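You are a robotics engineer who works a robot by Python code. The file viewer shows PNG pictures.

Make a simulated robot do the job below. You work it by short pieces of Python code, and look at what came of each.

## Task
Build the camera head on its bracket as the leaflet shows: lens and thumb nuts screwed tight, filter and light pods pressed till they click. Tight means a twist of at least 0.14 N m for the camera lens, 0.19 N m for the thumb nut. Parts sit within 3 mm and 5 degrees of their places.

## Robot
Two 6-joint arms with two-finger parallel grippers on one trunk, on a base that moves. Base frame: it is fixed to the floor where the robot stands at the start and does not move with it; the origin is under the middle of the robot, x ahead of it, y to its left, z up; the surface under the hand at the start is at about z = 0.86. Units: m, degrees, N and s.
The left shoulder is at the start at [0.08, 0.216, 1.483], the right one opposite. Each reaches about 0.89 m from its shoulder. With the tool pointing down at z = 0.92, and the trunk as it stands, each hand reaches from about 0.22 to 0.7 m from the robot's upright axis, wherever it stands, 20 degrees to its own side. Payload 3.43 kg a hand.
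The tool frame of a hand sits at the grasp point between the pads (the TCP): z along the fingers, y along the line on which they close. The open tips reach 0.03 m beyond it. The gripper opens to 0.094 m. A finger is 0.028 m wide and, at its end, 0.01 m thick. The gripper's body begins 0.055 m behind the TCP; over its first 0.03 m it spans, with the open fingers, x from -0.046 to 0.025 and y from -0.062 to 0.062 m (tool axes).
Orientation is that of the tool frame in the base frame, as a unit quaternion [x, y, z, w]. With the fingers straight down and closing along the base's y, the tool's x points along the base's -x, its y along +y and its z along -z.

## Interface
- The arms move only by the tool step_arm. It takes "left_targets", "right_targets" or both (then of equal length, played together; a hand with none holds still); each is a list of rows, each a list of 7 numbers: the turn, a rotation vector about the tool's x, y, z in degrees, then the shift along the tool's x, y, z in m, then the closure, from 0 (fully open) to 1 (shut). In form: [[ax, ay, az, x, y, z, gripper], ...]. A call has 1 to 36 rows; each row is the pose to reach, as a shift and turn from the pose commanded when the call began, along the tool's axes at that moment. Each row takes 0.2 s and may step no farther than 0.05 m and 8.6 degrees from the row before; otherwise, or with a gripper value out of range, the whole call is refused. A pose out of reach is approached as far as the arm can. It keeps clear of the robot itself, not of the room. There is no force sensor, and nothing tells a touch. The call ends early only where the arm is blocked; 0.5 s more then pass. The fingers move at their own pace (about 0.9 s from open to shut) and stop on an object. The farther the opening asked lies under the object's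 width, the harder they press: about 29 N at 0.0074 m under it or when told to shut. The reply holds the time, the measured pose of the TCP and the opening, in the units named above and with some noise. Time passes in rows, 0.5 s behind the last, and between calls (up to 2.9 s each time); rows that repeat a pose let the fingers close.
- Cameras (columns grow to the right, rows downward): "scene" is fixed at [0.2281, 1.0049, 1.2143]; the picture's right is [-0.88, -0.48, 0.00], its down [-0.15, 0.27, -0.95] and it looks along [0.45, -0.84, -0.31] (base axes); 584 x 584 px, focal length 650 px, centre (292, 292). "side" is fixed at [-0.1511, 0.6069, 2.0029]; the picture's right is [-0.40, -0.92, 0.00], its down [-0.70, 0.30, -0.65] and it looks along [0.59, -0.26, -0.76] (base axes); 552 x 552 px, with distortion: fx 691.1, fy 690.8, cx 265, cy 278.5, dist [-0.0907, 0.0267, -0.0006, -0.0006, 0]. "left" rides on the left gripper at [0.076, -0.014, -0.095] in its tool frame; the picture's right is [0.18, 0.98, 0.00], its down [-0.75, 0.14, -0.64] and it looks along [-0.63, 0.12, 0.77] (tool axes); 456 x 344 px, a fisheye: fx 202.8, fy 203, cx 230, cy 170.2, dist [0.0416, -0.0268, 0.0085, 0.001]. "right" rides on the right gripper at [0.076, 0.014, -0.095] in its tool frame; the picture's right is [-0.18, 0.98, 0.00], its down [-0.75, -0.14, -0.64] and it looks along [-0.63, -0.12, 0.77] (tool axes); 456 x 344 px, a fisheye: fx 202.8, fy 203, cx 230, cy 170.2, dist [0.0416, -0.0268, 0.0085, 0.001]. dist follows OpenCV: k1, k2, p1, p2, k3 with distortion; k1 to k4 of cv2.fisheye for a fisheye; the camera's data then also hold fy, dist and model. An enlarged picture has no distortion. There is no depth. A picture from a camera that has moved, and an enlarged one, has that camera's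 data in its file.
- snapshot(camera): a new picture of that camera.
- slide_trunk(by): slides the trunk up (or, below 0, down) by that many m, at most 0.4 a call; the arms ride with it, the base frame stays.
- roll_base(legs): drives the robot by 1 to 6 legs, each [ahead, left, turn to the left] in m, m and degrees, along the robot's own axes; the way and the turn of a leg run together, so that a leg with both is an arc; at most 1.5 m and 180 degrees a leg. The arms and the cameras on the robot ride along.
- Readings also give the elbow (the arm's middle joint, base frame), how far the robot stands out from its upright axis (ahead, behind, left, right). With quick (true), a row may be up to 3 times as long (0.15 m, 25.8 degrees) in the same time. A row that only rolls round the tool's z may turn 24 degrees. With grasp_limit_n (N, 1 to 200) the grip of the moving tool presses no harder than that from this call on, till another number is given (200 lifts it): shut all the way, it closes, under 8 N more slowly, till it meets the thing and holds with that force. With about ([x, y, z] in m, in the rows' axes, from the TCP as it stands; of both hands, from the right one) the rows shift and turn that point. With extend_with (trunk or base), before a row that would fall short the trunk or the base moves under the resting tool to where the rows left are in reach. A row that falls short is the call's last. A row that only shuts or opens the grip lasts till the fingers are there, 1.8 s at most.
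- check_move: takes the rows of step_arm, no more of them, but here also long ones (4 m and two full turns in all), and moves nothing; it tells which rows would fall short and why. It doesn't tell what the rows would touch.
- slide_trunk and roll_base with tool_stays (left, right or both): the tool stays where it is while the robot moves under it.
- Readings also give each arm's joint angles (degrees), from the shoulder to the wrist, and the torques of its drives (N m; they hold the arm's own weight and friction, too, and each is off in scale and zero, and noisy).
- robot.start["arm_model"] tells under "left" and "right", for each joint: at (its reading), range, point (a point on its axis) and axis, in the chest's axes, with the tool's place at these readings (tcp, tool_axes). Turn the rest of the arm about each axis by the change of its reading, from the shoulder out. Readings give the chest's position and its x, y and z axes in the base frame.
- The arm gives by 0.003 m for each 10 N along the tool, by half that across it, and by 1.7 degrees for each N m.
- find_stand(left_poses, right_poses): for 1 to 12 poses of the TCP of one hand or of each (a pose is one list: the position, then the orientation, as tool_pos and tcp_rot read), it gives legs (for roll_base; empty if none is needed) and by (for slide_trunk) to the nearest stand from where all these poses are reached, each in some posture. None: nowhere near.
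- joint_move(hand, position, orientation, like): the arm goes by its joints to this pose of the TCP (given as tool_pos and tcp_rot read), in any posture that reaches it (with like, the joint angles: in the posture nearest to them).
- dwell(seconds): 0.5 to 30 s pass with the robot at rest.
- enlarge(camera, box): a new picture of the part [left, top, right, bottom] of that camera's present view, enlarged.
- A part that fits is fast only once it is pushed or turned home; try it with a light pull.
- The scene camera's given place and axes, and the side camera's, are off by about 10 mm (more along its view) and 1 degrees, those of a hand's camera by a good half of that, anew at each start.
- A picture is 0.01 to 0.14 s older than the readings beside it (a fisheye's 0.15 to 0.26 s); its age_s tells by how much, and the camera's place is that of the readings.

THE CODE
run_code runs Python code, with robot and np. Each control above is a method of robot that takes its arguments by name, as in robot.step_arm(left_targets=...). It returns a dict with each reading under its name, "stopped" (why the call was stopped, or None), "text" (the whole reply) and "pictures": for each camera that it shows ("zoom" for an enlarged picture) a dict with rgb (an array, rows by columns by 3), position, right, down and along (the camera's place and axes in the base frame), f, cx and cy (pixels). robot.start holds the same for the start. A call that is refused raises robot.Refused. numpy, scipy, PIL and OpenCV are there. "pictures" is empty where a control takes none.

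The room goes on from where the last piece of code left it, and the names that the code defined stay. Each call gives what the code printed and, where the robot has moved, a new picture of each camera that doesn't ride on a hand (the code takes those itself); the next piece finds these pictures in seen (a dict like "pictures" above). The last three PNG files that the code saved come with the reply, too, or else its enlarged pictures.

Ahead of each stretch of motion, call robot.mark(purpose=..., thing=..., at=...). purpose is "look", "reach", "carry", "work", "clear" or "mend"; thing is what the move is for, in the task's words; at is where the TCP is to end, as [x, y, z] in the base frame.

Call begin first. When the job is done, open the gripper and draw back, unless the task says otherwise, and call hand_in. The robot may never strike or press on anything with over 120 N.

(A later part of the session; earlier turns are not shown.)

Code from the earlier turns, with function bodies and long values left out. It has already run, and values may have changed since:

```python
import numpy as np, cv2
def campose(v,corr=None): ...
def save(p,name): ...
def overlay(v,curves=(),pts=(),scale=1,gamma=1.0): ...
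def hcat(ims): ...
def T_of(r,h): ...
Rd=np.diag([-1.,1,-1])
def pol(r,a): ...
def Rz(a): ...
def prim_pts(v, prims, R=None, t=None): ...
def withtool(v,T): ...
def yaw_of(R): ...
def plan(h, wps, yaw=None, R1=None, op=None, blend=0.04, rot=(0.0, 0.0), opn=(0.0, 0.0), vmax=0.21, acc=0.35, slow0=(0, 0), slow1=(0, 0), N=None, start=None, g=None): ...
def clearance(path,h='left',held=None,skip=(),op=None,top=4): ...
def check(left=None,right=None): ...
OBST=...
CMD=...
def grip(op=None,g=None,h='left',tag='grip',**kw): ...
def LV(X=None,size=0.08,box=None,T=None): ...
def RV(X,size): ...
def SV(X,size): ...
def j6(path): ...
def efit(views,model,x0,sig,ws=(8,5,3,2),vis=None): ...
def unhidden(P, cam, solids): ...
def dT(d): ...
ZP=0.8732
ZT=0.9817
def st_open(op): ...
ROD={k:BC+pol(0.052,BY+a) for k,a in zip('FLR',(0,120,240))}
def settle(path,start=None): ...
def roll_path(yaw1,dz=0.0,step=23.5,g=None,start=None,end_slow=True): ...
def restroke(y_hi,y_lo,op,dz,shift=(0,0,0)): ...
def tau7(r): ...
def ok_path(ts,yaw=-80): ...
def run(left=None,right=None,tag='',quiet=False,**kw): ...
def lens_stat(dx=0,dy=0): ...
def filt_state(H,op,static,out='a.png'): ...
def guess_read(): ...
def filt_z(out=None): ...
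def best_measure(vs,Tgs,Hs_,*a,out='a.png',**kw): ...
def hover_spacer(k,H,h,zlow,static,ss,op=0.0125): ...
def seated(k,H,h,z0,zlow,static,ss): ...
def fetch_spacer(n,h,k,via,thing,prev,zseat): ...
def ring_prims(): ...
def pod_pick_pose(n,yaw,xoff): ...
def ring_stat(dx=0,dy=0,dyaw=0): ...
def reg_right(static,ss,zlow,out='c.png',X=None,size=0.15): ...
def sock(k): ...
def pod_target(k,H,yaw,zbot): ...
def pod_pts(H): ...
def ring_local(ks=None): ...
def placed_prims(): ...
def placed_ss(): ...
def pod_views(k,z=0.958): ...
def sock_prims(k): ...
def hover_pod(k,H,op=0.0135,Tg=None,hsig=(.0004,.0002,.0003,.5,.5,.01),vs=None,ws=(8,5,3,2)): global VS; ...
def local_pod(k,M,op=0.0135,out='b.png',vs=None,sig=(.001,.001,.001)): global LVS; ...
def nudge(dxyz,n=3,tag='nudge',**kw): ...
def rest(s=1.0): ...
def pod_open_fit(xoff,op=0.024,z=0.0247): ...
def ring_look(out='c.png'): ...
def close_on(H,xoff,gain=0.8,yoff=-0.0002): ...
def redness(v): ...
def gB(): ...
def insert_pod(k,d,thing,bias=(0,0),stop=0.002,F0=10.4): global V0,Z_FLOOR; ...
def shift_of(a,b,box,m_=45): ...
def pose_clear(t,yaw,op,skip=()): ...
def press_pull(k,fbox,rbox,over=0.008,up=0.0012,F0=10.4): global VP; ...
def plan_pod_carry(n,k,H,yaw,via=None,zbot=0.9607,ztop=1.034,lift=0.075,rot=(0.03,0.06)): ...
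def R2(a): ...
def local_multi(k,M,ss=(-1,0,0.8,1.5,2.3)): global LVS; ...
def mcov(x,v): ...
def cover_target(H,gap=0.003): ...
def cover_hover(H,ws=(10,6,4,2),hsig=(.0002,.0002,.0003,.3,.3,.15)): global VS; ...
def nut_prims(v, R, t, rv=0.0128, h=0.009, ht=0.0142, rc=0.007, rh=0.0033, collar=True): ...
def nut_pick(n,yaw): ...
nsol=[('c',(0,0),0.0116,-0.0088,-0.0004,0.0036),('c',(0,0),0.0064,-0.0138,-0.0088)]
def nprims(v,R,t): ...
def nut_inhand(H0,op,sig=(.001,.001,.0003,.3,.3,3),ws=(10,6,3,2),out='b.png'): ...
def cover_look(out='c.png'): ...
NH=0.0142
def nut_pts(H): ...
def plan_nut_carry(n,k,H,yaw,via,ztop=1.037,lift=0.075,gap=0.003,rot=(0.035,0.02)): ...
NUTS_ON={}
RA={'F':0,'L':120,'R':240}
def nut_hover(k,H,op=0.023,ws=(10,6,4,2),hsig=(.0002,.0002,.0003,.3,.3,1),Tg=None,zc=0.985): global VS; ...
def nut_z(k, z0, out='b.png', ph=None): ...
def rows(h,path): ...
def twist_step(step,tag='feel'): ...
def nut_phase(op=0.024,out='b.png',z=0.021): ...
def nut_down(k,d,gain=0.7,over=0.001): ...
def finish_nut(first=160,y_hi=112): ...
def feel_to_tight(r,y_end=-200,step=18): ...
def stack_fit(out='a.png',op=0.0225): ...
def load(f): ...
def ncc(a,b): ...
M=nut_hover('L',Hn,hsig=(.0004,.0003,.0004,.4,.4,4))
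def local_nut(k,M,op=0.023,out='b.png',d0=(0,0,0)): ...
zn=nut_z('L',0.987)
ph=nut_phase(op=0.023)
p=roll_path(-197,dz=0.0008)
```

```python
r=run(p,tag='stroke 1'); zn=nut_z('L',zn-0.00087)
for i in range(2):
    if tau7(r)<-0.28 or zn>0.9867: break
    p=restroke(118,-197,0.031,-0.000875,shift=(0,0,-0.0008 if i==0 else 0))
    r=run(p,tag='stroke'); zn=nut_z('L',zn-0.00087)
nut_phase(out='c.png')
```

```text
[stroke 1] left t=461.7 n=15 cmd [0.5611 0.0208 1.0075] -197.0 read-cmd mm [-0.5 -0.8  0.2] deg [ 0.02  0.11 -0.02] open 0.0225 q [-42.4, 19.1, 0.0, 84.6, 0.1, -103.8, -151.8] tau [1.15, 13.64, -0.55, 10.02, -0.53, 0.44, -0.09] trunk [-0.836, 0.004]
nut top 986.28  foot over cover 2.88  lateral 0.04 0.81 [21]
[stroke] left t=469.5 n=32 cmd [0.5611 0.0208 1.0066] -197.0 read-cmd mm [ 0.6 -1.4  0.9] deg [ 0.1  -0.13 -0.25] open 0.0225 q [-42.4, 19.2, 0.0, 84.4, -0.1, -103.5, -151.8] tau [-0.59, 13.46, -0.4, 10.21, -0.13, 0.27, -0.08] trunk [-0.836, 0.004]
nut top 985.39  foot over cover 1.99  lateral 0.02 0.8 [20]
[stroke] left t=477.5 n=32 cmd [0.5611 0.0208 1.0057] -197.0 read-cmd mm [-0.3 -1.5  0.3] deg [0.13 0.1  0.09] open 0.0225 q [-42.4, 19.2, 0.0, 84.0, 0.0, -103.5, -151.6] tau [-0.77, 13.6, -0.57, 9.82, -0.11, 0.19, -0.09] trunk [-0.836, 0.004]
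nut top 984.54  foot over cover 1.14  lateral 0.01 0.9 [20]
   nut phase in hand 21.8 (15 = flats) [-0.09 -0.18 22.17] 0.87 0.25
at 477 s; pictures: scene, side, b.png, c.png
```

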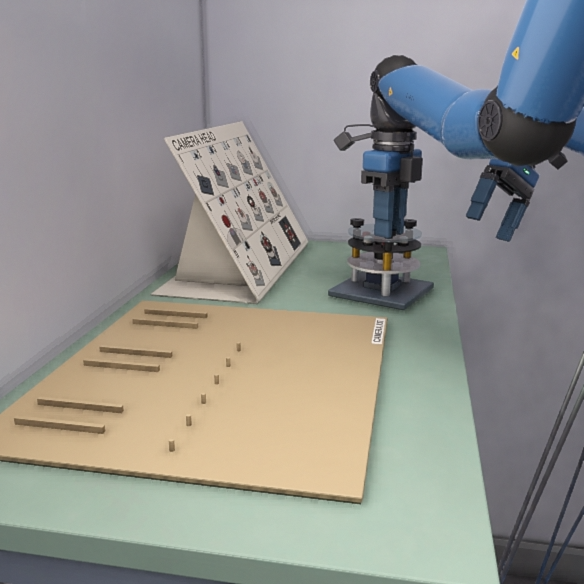

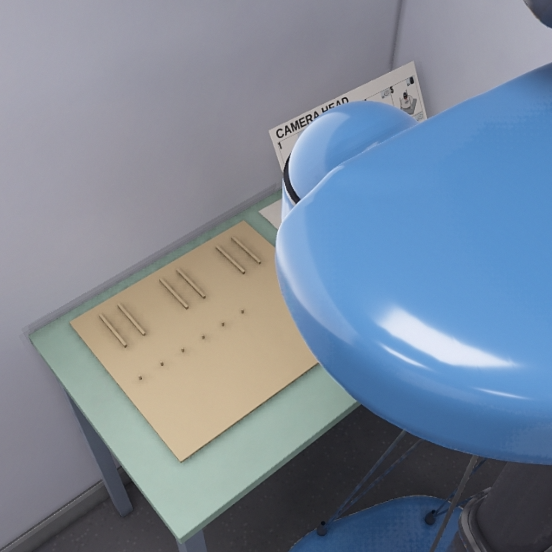

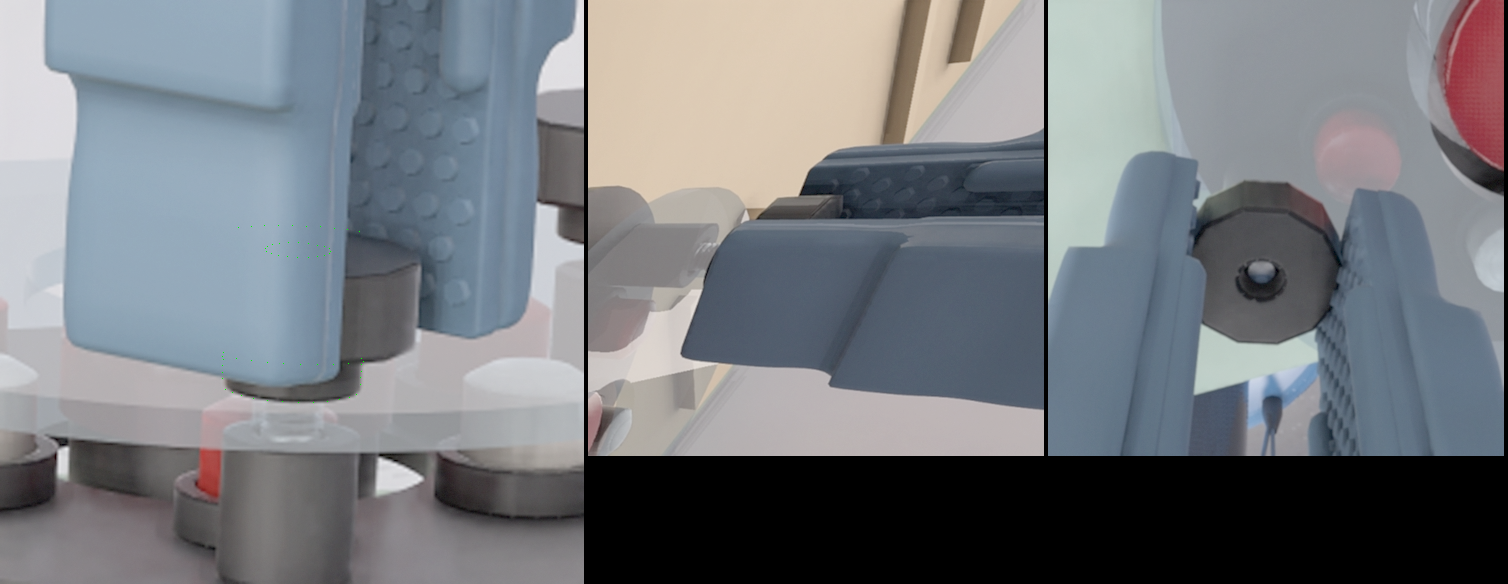

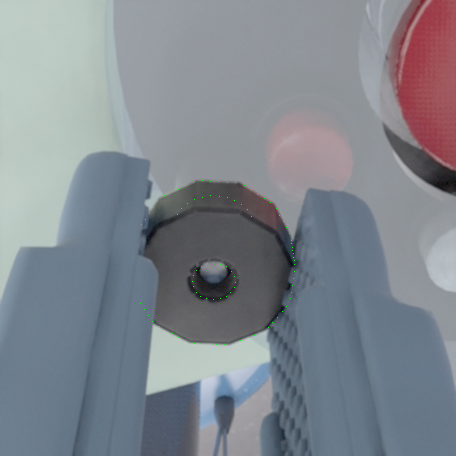

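```python
def twist(step,tag='feel'):
    if step<=23: return twist_step(step,tag)
    y=CMD['left']['yaw']; r=run(roll_path(y-step,dz=-0.001*step/360),tag=tag,quiet=True)
    Rm,tm=T_of(r,'left'); print('yaw',round(y-step,1),'tau7',tau7(r),'lag',round((yaw_of(Rm)-(y-step)+180)%360-180,2),'open',r['left_opening'],'tau',r['left_joint torques']); return r
def feel2(r,y_end):
    ph0=nut_phase(op=0.023,out='c.png'); best=tau7(r)
    while CMD['left']['yaw']>y_end+3:
        t7=tau7(r)
        if t7<-0.41: break
        st=min(43 if t7>-0.17 else 20 if t7>-0.27 else 9,CMD['left']['yaw']-y_end)
        r=twist(st); ph=nut_phase(op=0.023,out='c.png'); best=min(best,tau7(r))
        if abs((ph-ph0+15)%30-15)>6 or r['left_opening']>0.0232: print('slipping'); break
    print('peak twist about',round(-best-0.085,2)); return r
refL=SV(np.r_[ROD['L'][:2],0.98],0.06); refF=SV(np.r_[ROD['F'][:2],0.98],0.06); refR=SV(np.r_[ROD['R'][:2],0.98],0.06)
p=restroke(118,-82,0.031,-0.00055); r=run(p,tag='stroke 4'); r=feel2(r,-211); zn=nut_z('L',0.9838)
```

```text
[stroke 4] left t=484.7 n=28 cmd [0.5611 0.0208 1.0052] -82.0 read-cmd mm [-0.2 -1.7  0.6] deg [-0.16 -0.01 -0.3 ] open 0.0225 q [-42.4, 19.0, 0.0, 84.3, 0.1, -103.2, -36.9] tau [0.05, 12.19, -0.53, 10.24, -0.32, -0.47, -0.11] trunk [-0.836, 0.004]
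   nut phase in hand 7.3 (15 = flats) [-0.22 -0.19 22.98] 0.91 0.39
yaw -125.0 tau7 -0.43 lag 0.44 open 0.0225 tau [-0.53, 11.89, -0.4, 9.14, -0.47, -0.6, -0.43]
   nut phase in hand 8.0 (15 = flats) [-0.33 -0.09 22.99] 0.91 0.38
peak twist about 0.34
nut top 983.92  foot over cover 0.52  lateral 0.30 0.85 [20]
at 492 s; pictures: scene, side, c.png, b.png
```

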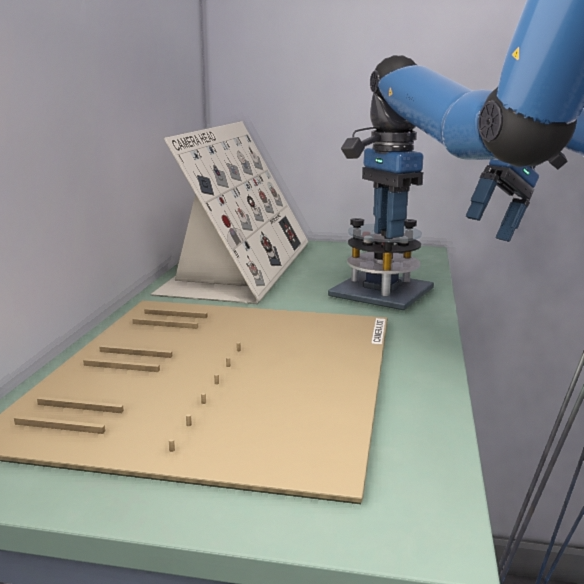

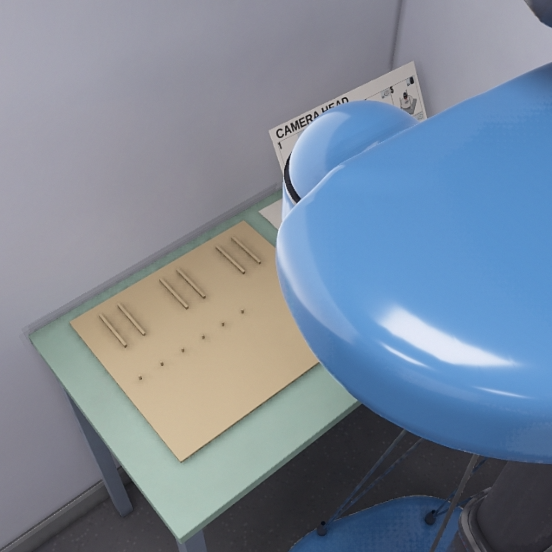

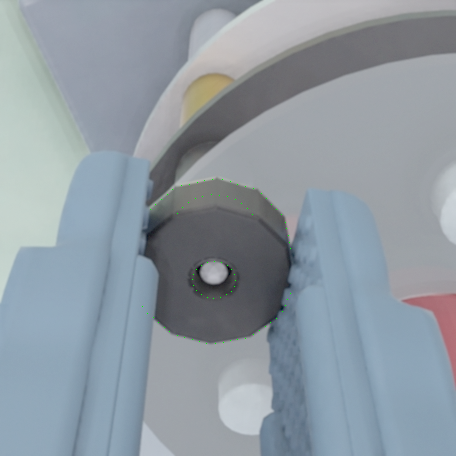

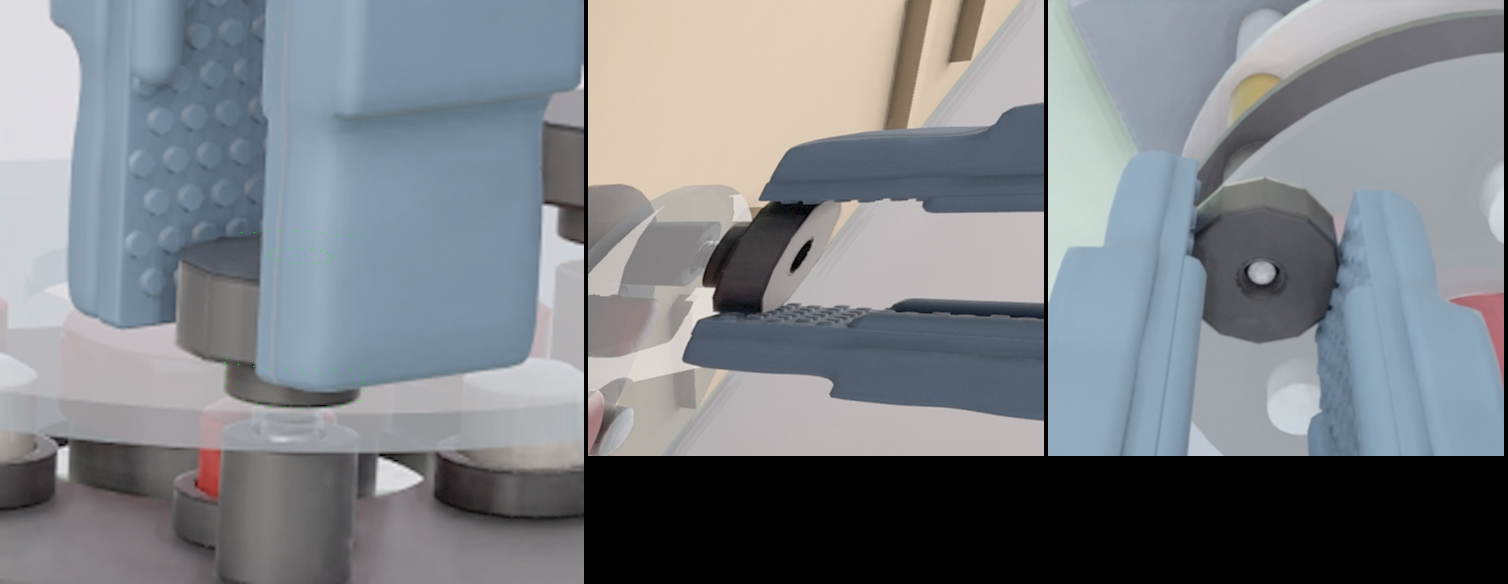

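```python
r=twist_step(5); nut_phase(op=0.023,out='c.png')
vF=SV(np.r_[ROD['F'][:2],0.98],0.06); vR=SV(np.r_[ROD['R'][:2],0.98],0.06); vL=SV(np.r_[ROD['L'][:2],0.98],0.06)
print('F cover',shift_of(refF,vF,(130,470,215,545),12),'nut',shift_of(refF,vF,(165,230,300,410),12),'sleeve',shift_of(refF,vF,(215,415,300,470),12))
print('R cover',shift_of(refR,vR,(400,490,495,565),12),'nut',shift_of(refR,vR,(270,230,415,410),12),'sleeve',shift_of(refR,vR,(260,412,350,470),12))
print('L cover',shift_of(refL,vL,(365,425,440,470),12),'sleeve',shift_of(refL,vL,(205,470,370,584),12))
save(hcat([overlay(v,gamma=0.6) for v in(vF,vL,vR)]),'b.png')
```

```text
yaw -130.0 tau7 -0.44 lag 0.82 open 0.0225 tau [-0.54, 11.83, -0.52, 9.49, -0.34, -0.64, -0.44]
   nut phase in hand 8.3 (15 = flats) [-0.39 -0.07 22.97] 0.94 0.39
F cover (array([-0.3, -0.2]), 1.0) nut (array([-0.,  0.]), 1.0) sleeve (array([ 0. , -0.3]), 0.99)
R cover (array([0.2, 0.1]), 1.0) nut (array([0. , 0.1]), 1.0) sleeve (array([0. , 0.1]), 1.0)
L cover (array([-0.,  0.]), 1.0) sleeve (array([-1.4,  0.2]), 0.98)
at 496 s; pictures: scene, side, c.png, b.png
```

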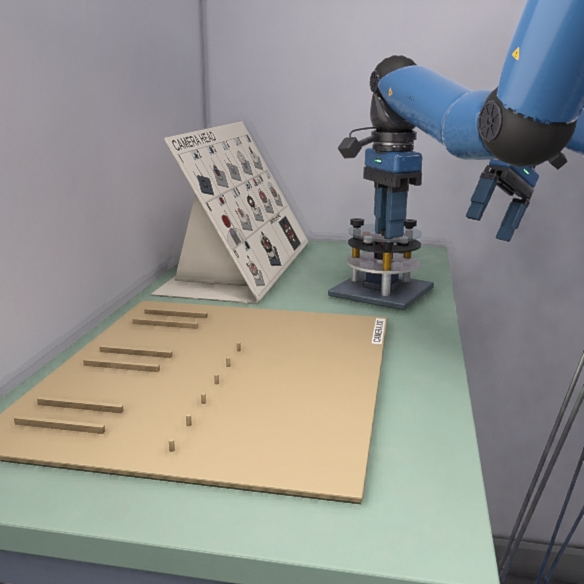

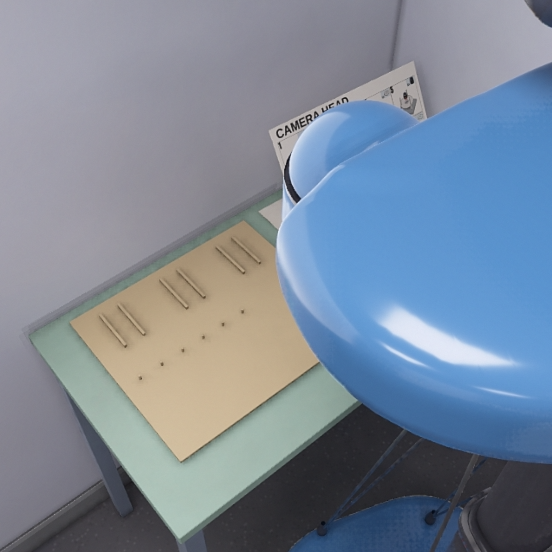

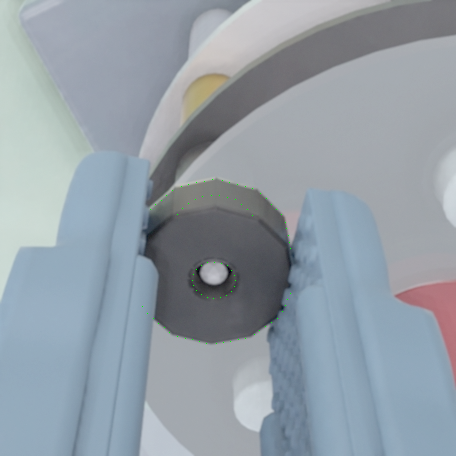

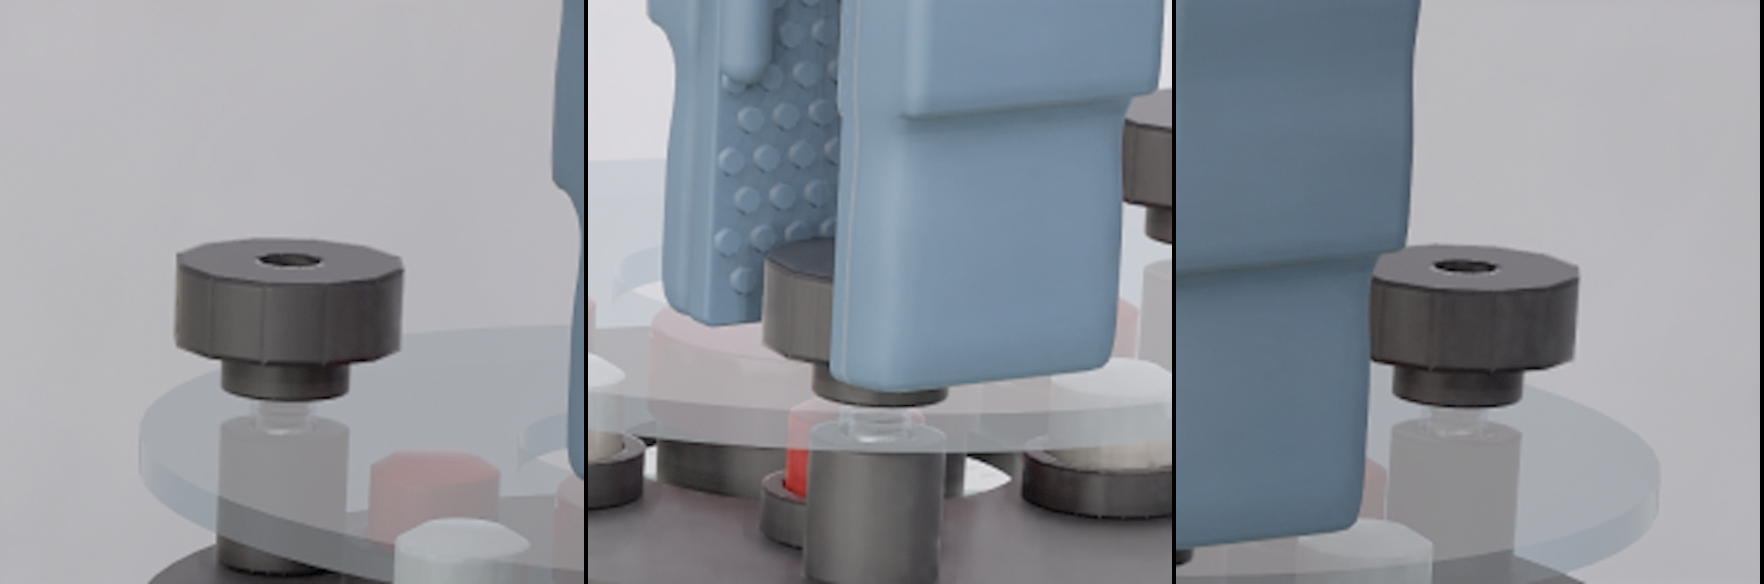

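```python
NUTS_ON['L']=0.9839; OBST['nutL']=(*ROD['L'][:2],0.013,0.984)
s0=st_open(0.032); t0=CMD['left']['t']; end=np.array([0.435,0.125,1.03])
path=settle(plan('left',[[t0[0],t0[1],1.036],end],op=0.094,blend=[(0.016,0.05)],opn=(0.07,0.02),slow0=(0.01,0.05),start=s0),start=s0)
print(len(path),clearance(path[1:],skip=('rodL','nutL','coverset','slL','p2'),top=5),check(path),j6(path))
for q in path: print(q[1].round(4),round(0.094*(1-q[3]),4))
```

```text
10 [('hand:lens', np.float64(24.1), 0), ('hand:so2', np.float64(24.9), 0), ('hand:p3', np.float64(26.4), 0), ('hand:p1', np.float64(29.2), 0), ('hand:ringpl', np.float64(29.9), 0)] every row is in reach j4 min 85 j6 min -113.6 j7 -85..-82
[0.5611 0.0208 1.0126] 0.032
[0.5599 0.0219 1.0252] 0.032
[0.5449 0.0342 1.0332] 0.032
[0.518  0.0565 1.0339] 0.033
[0.4862 0.0827 1.0324] 0.0638
[0.4588 0.1053 1.0311] 0.0917
[0.4417 0.1195 1.0303] 0.094
[0.4369 0.1234 1.0301] 0.094
[0.4353 0.1247 1.03  ] 0.094
[0.435 0.125 1.03 ] 0.094
at 496 s; pictures: scene, side
```

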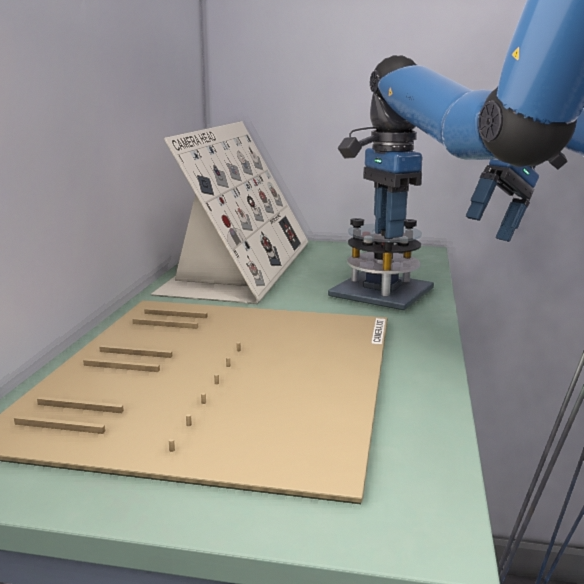

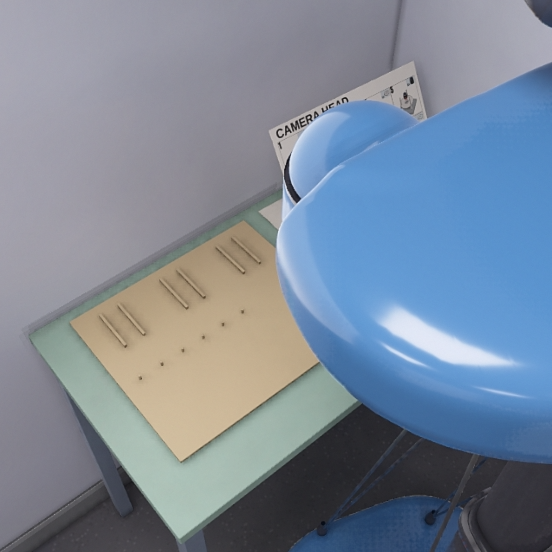

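```python
print(type(path), len(path), end)
robot.mark(purpose='clear',thing='thumb nut',at=end.tolist())
grip(op=0.032)
r=run(path,tag='draw back')
```

```text
<class 'list'> 10 [0.435 0.125 1.03 ]
[grip] left t=497.0 n=1 cmd [0.5611 0.0208 1.0051] -130.0 read-cmd mm [ 0.4 -1.7  0.5] deg [-0.3   0.11  0.31] open 0.0327 q [-42.3, 18.8, 0.0, 84.5, 0.2, -103.2, -84.5] tau [-0.69, 13.9, -0.5, 10.43, -0.08, 0.06, -0.13] trunk [-0.836, 0.004]
[draw back] left t=499.1 n=10 cmd [0.435 0.125 1.03 ] -130.0 read-cmd mm [ 0.2 -0.9  1.2] deg [-0.01 -0.26  0.31] open 0.0939 q [-45.6, -5.5, 0.0, 119.6, -0.1, -113.9, -81.3] tau [-0.24, 6.44, -0.49, 9.9, -0.07, 0.14, -0.1] trunk [-0.836, 0.004]
at 499 s; pictures: scene, side
```

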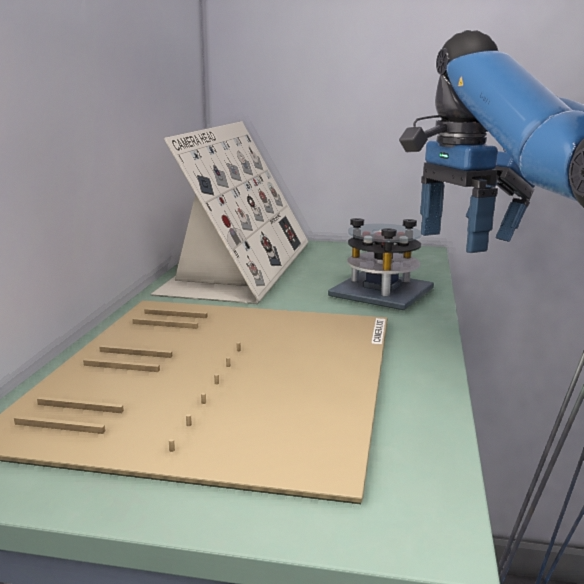

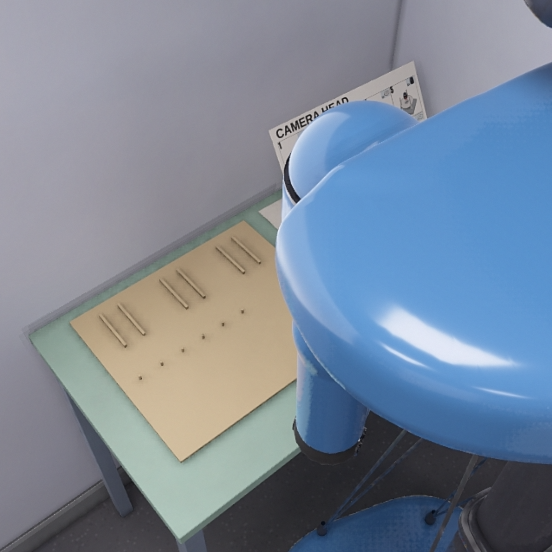

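```python
from PIL import Image
z=robot.enlarge(camera='scene',box=[320,195,445,320])['pictures']['zoom']
Image.fromarray(z['rgb']).save('final_scene.png')
l=robot.snapshot(camera='left')['pictures']['left']
r_=robot.snapshot(camera='right')['pictures']['right']
Image.fromarray(np.hstack([l['rgb'],r_['rgb']])).save('final_hands.png')
```

```text
at 499 s; pictures: final_scene.png, final_hands.png
```

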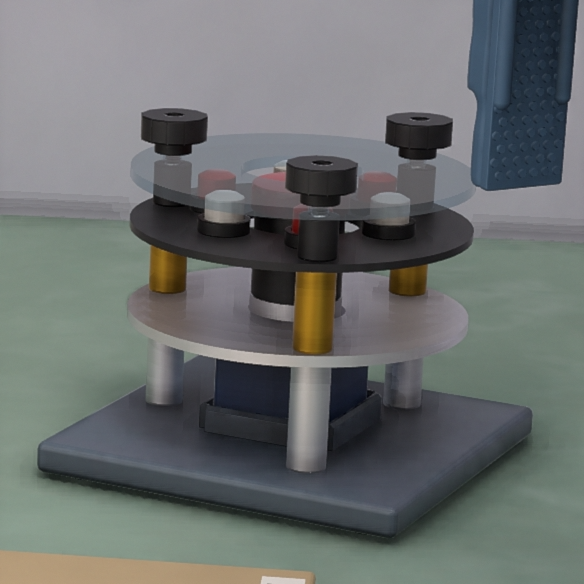

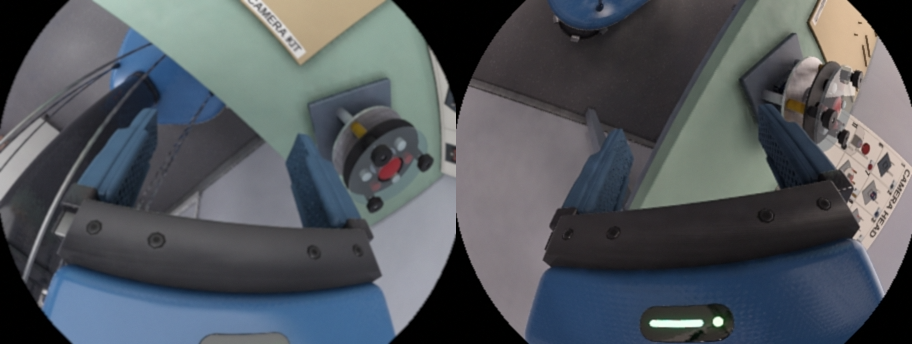

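```python
for k in 'FLR':
    try:
        print(k, nut_z(k,0.9838,out='n%s.png'%k))
    except Exception as e: print(k,'err',e)
z=robot.enlarge(camera='scene',box=[345,210,425,290])['pictures']['zoom']
Image.fromarray(z['rgb']).save('f1.png')
z=robot.enlarge(camera='scene',box=[215,195,315,295])['pictures']['zoom']
Image.fromarray(z['rgb']).save('f2.png')
z=robot.enlarge(camera='left',box=[320,95,445,220])['pictures']['zoom']
Image.fromarray(z['rgb']).save('f3.png')
```

```text
nut top 983.74  foot over cover 0.34  lateral -0.02 0.66 [61]
F 0.9837368129779525
nut top 983.73  foot over cover 0.33  lateral 0.20 0.64 [58]
L 0.9837282904036139
nut top 983.03  foot over cover -0.37  lateral -0.01 0.72 [61]
R 0.9830322669507069
at 499 s; pictures: f1.png, f2.png, f3.png
```

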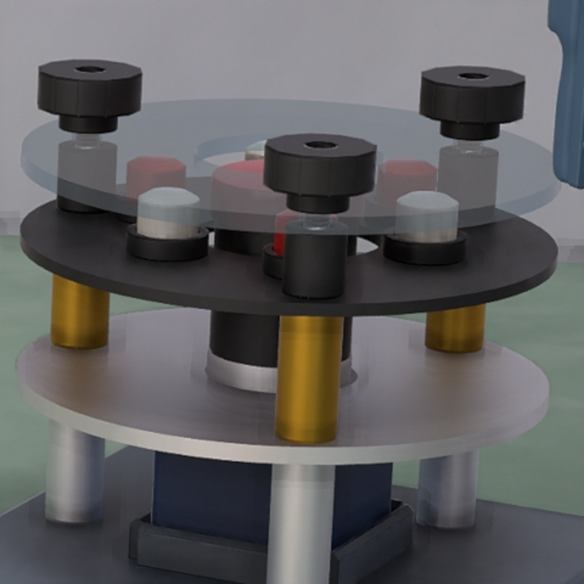

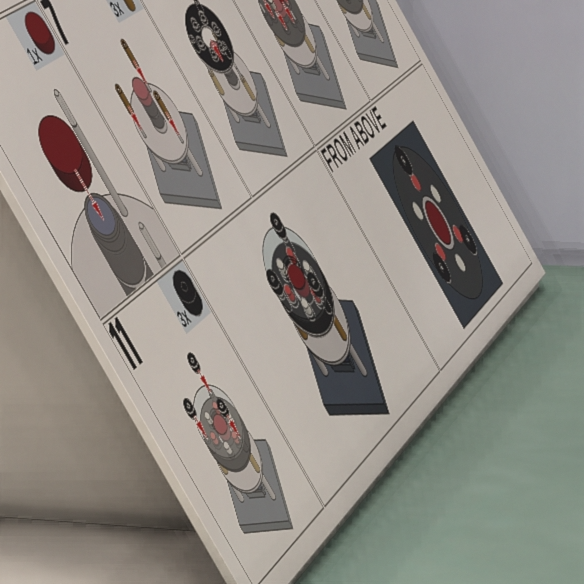

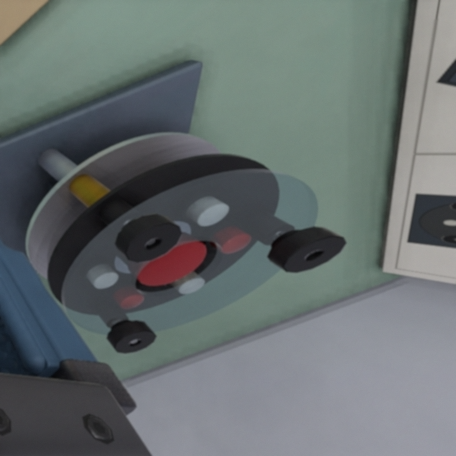

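Request:
hand_in()

```text
Handed in.
```

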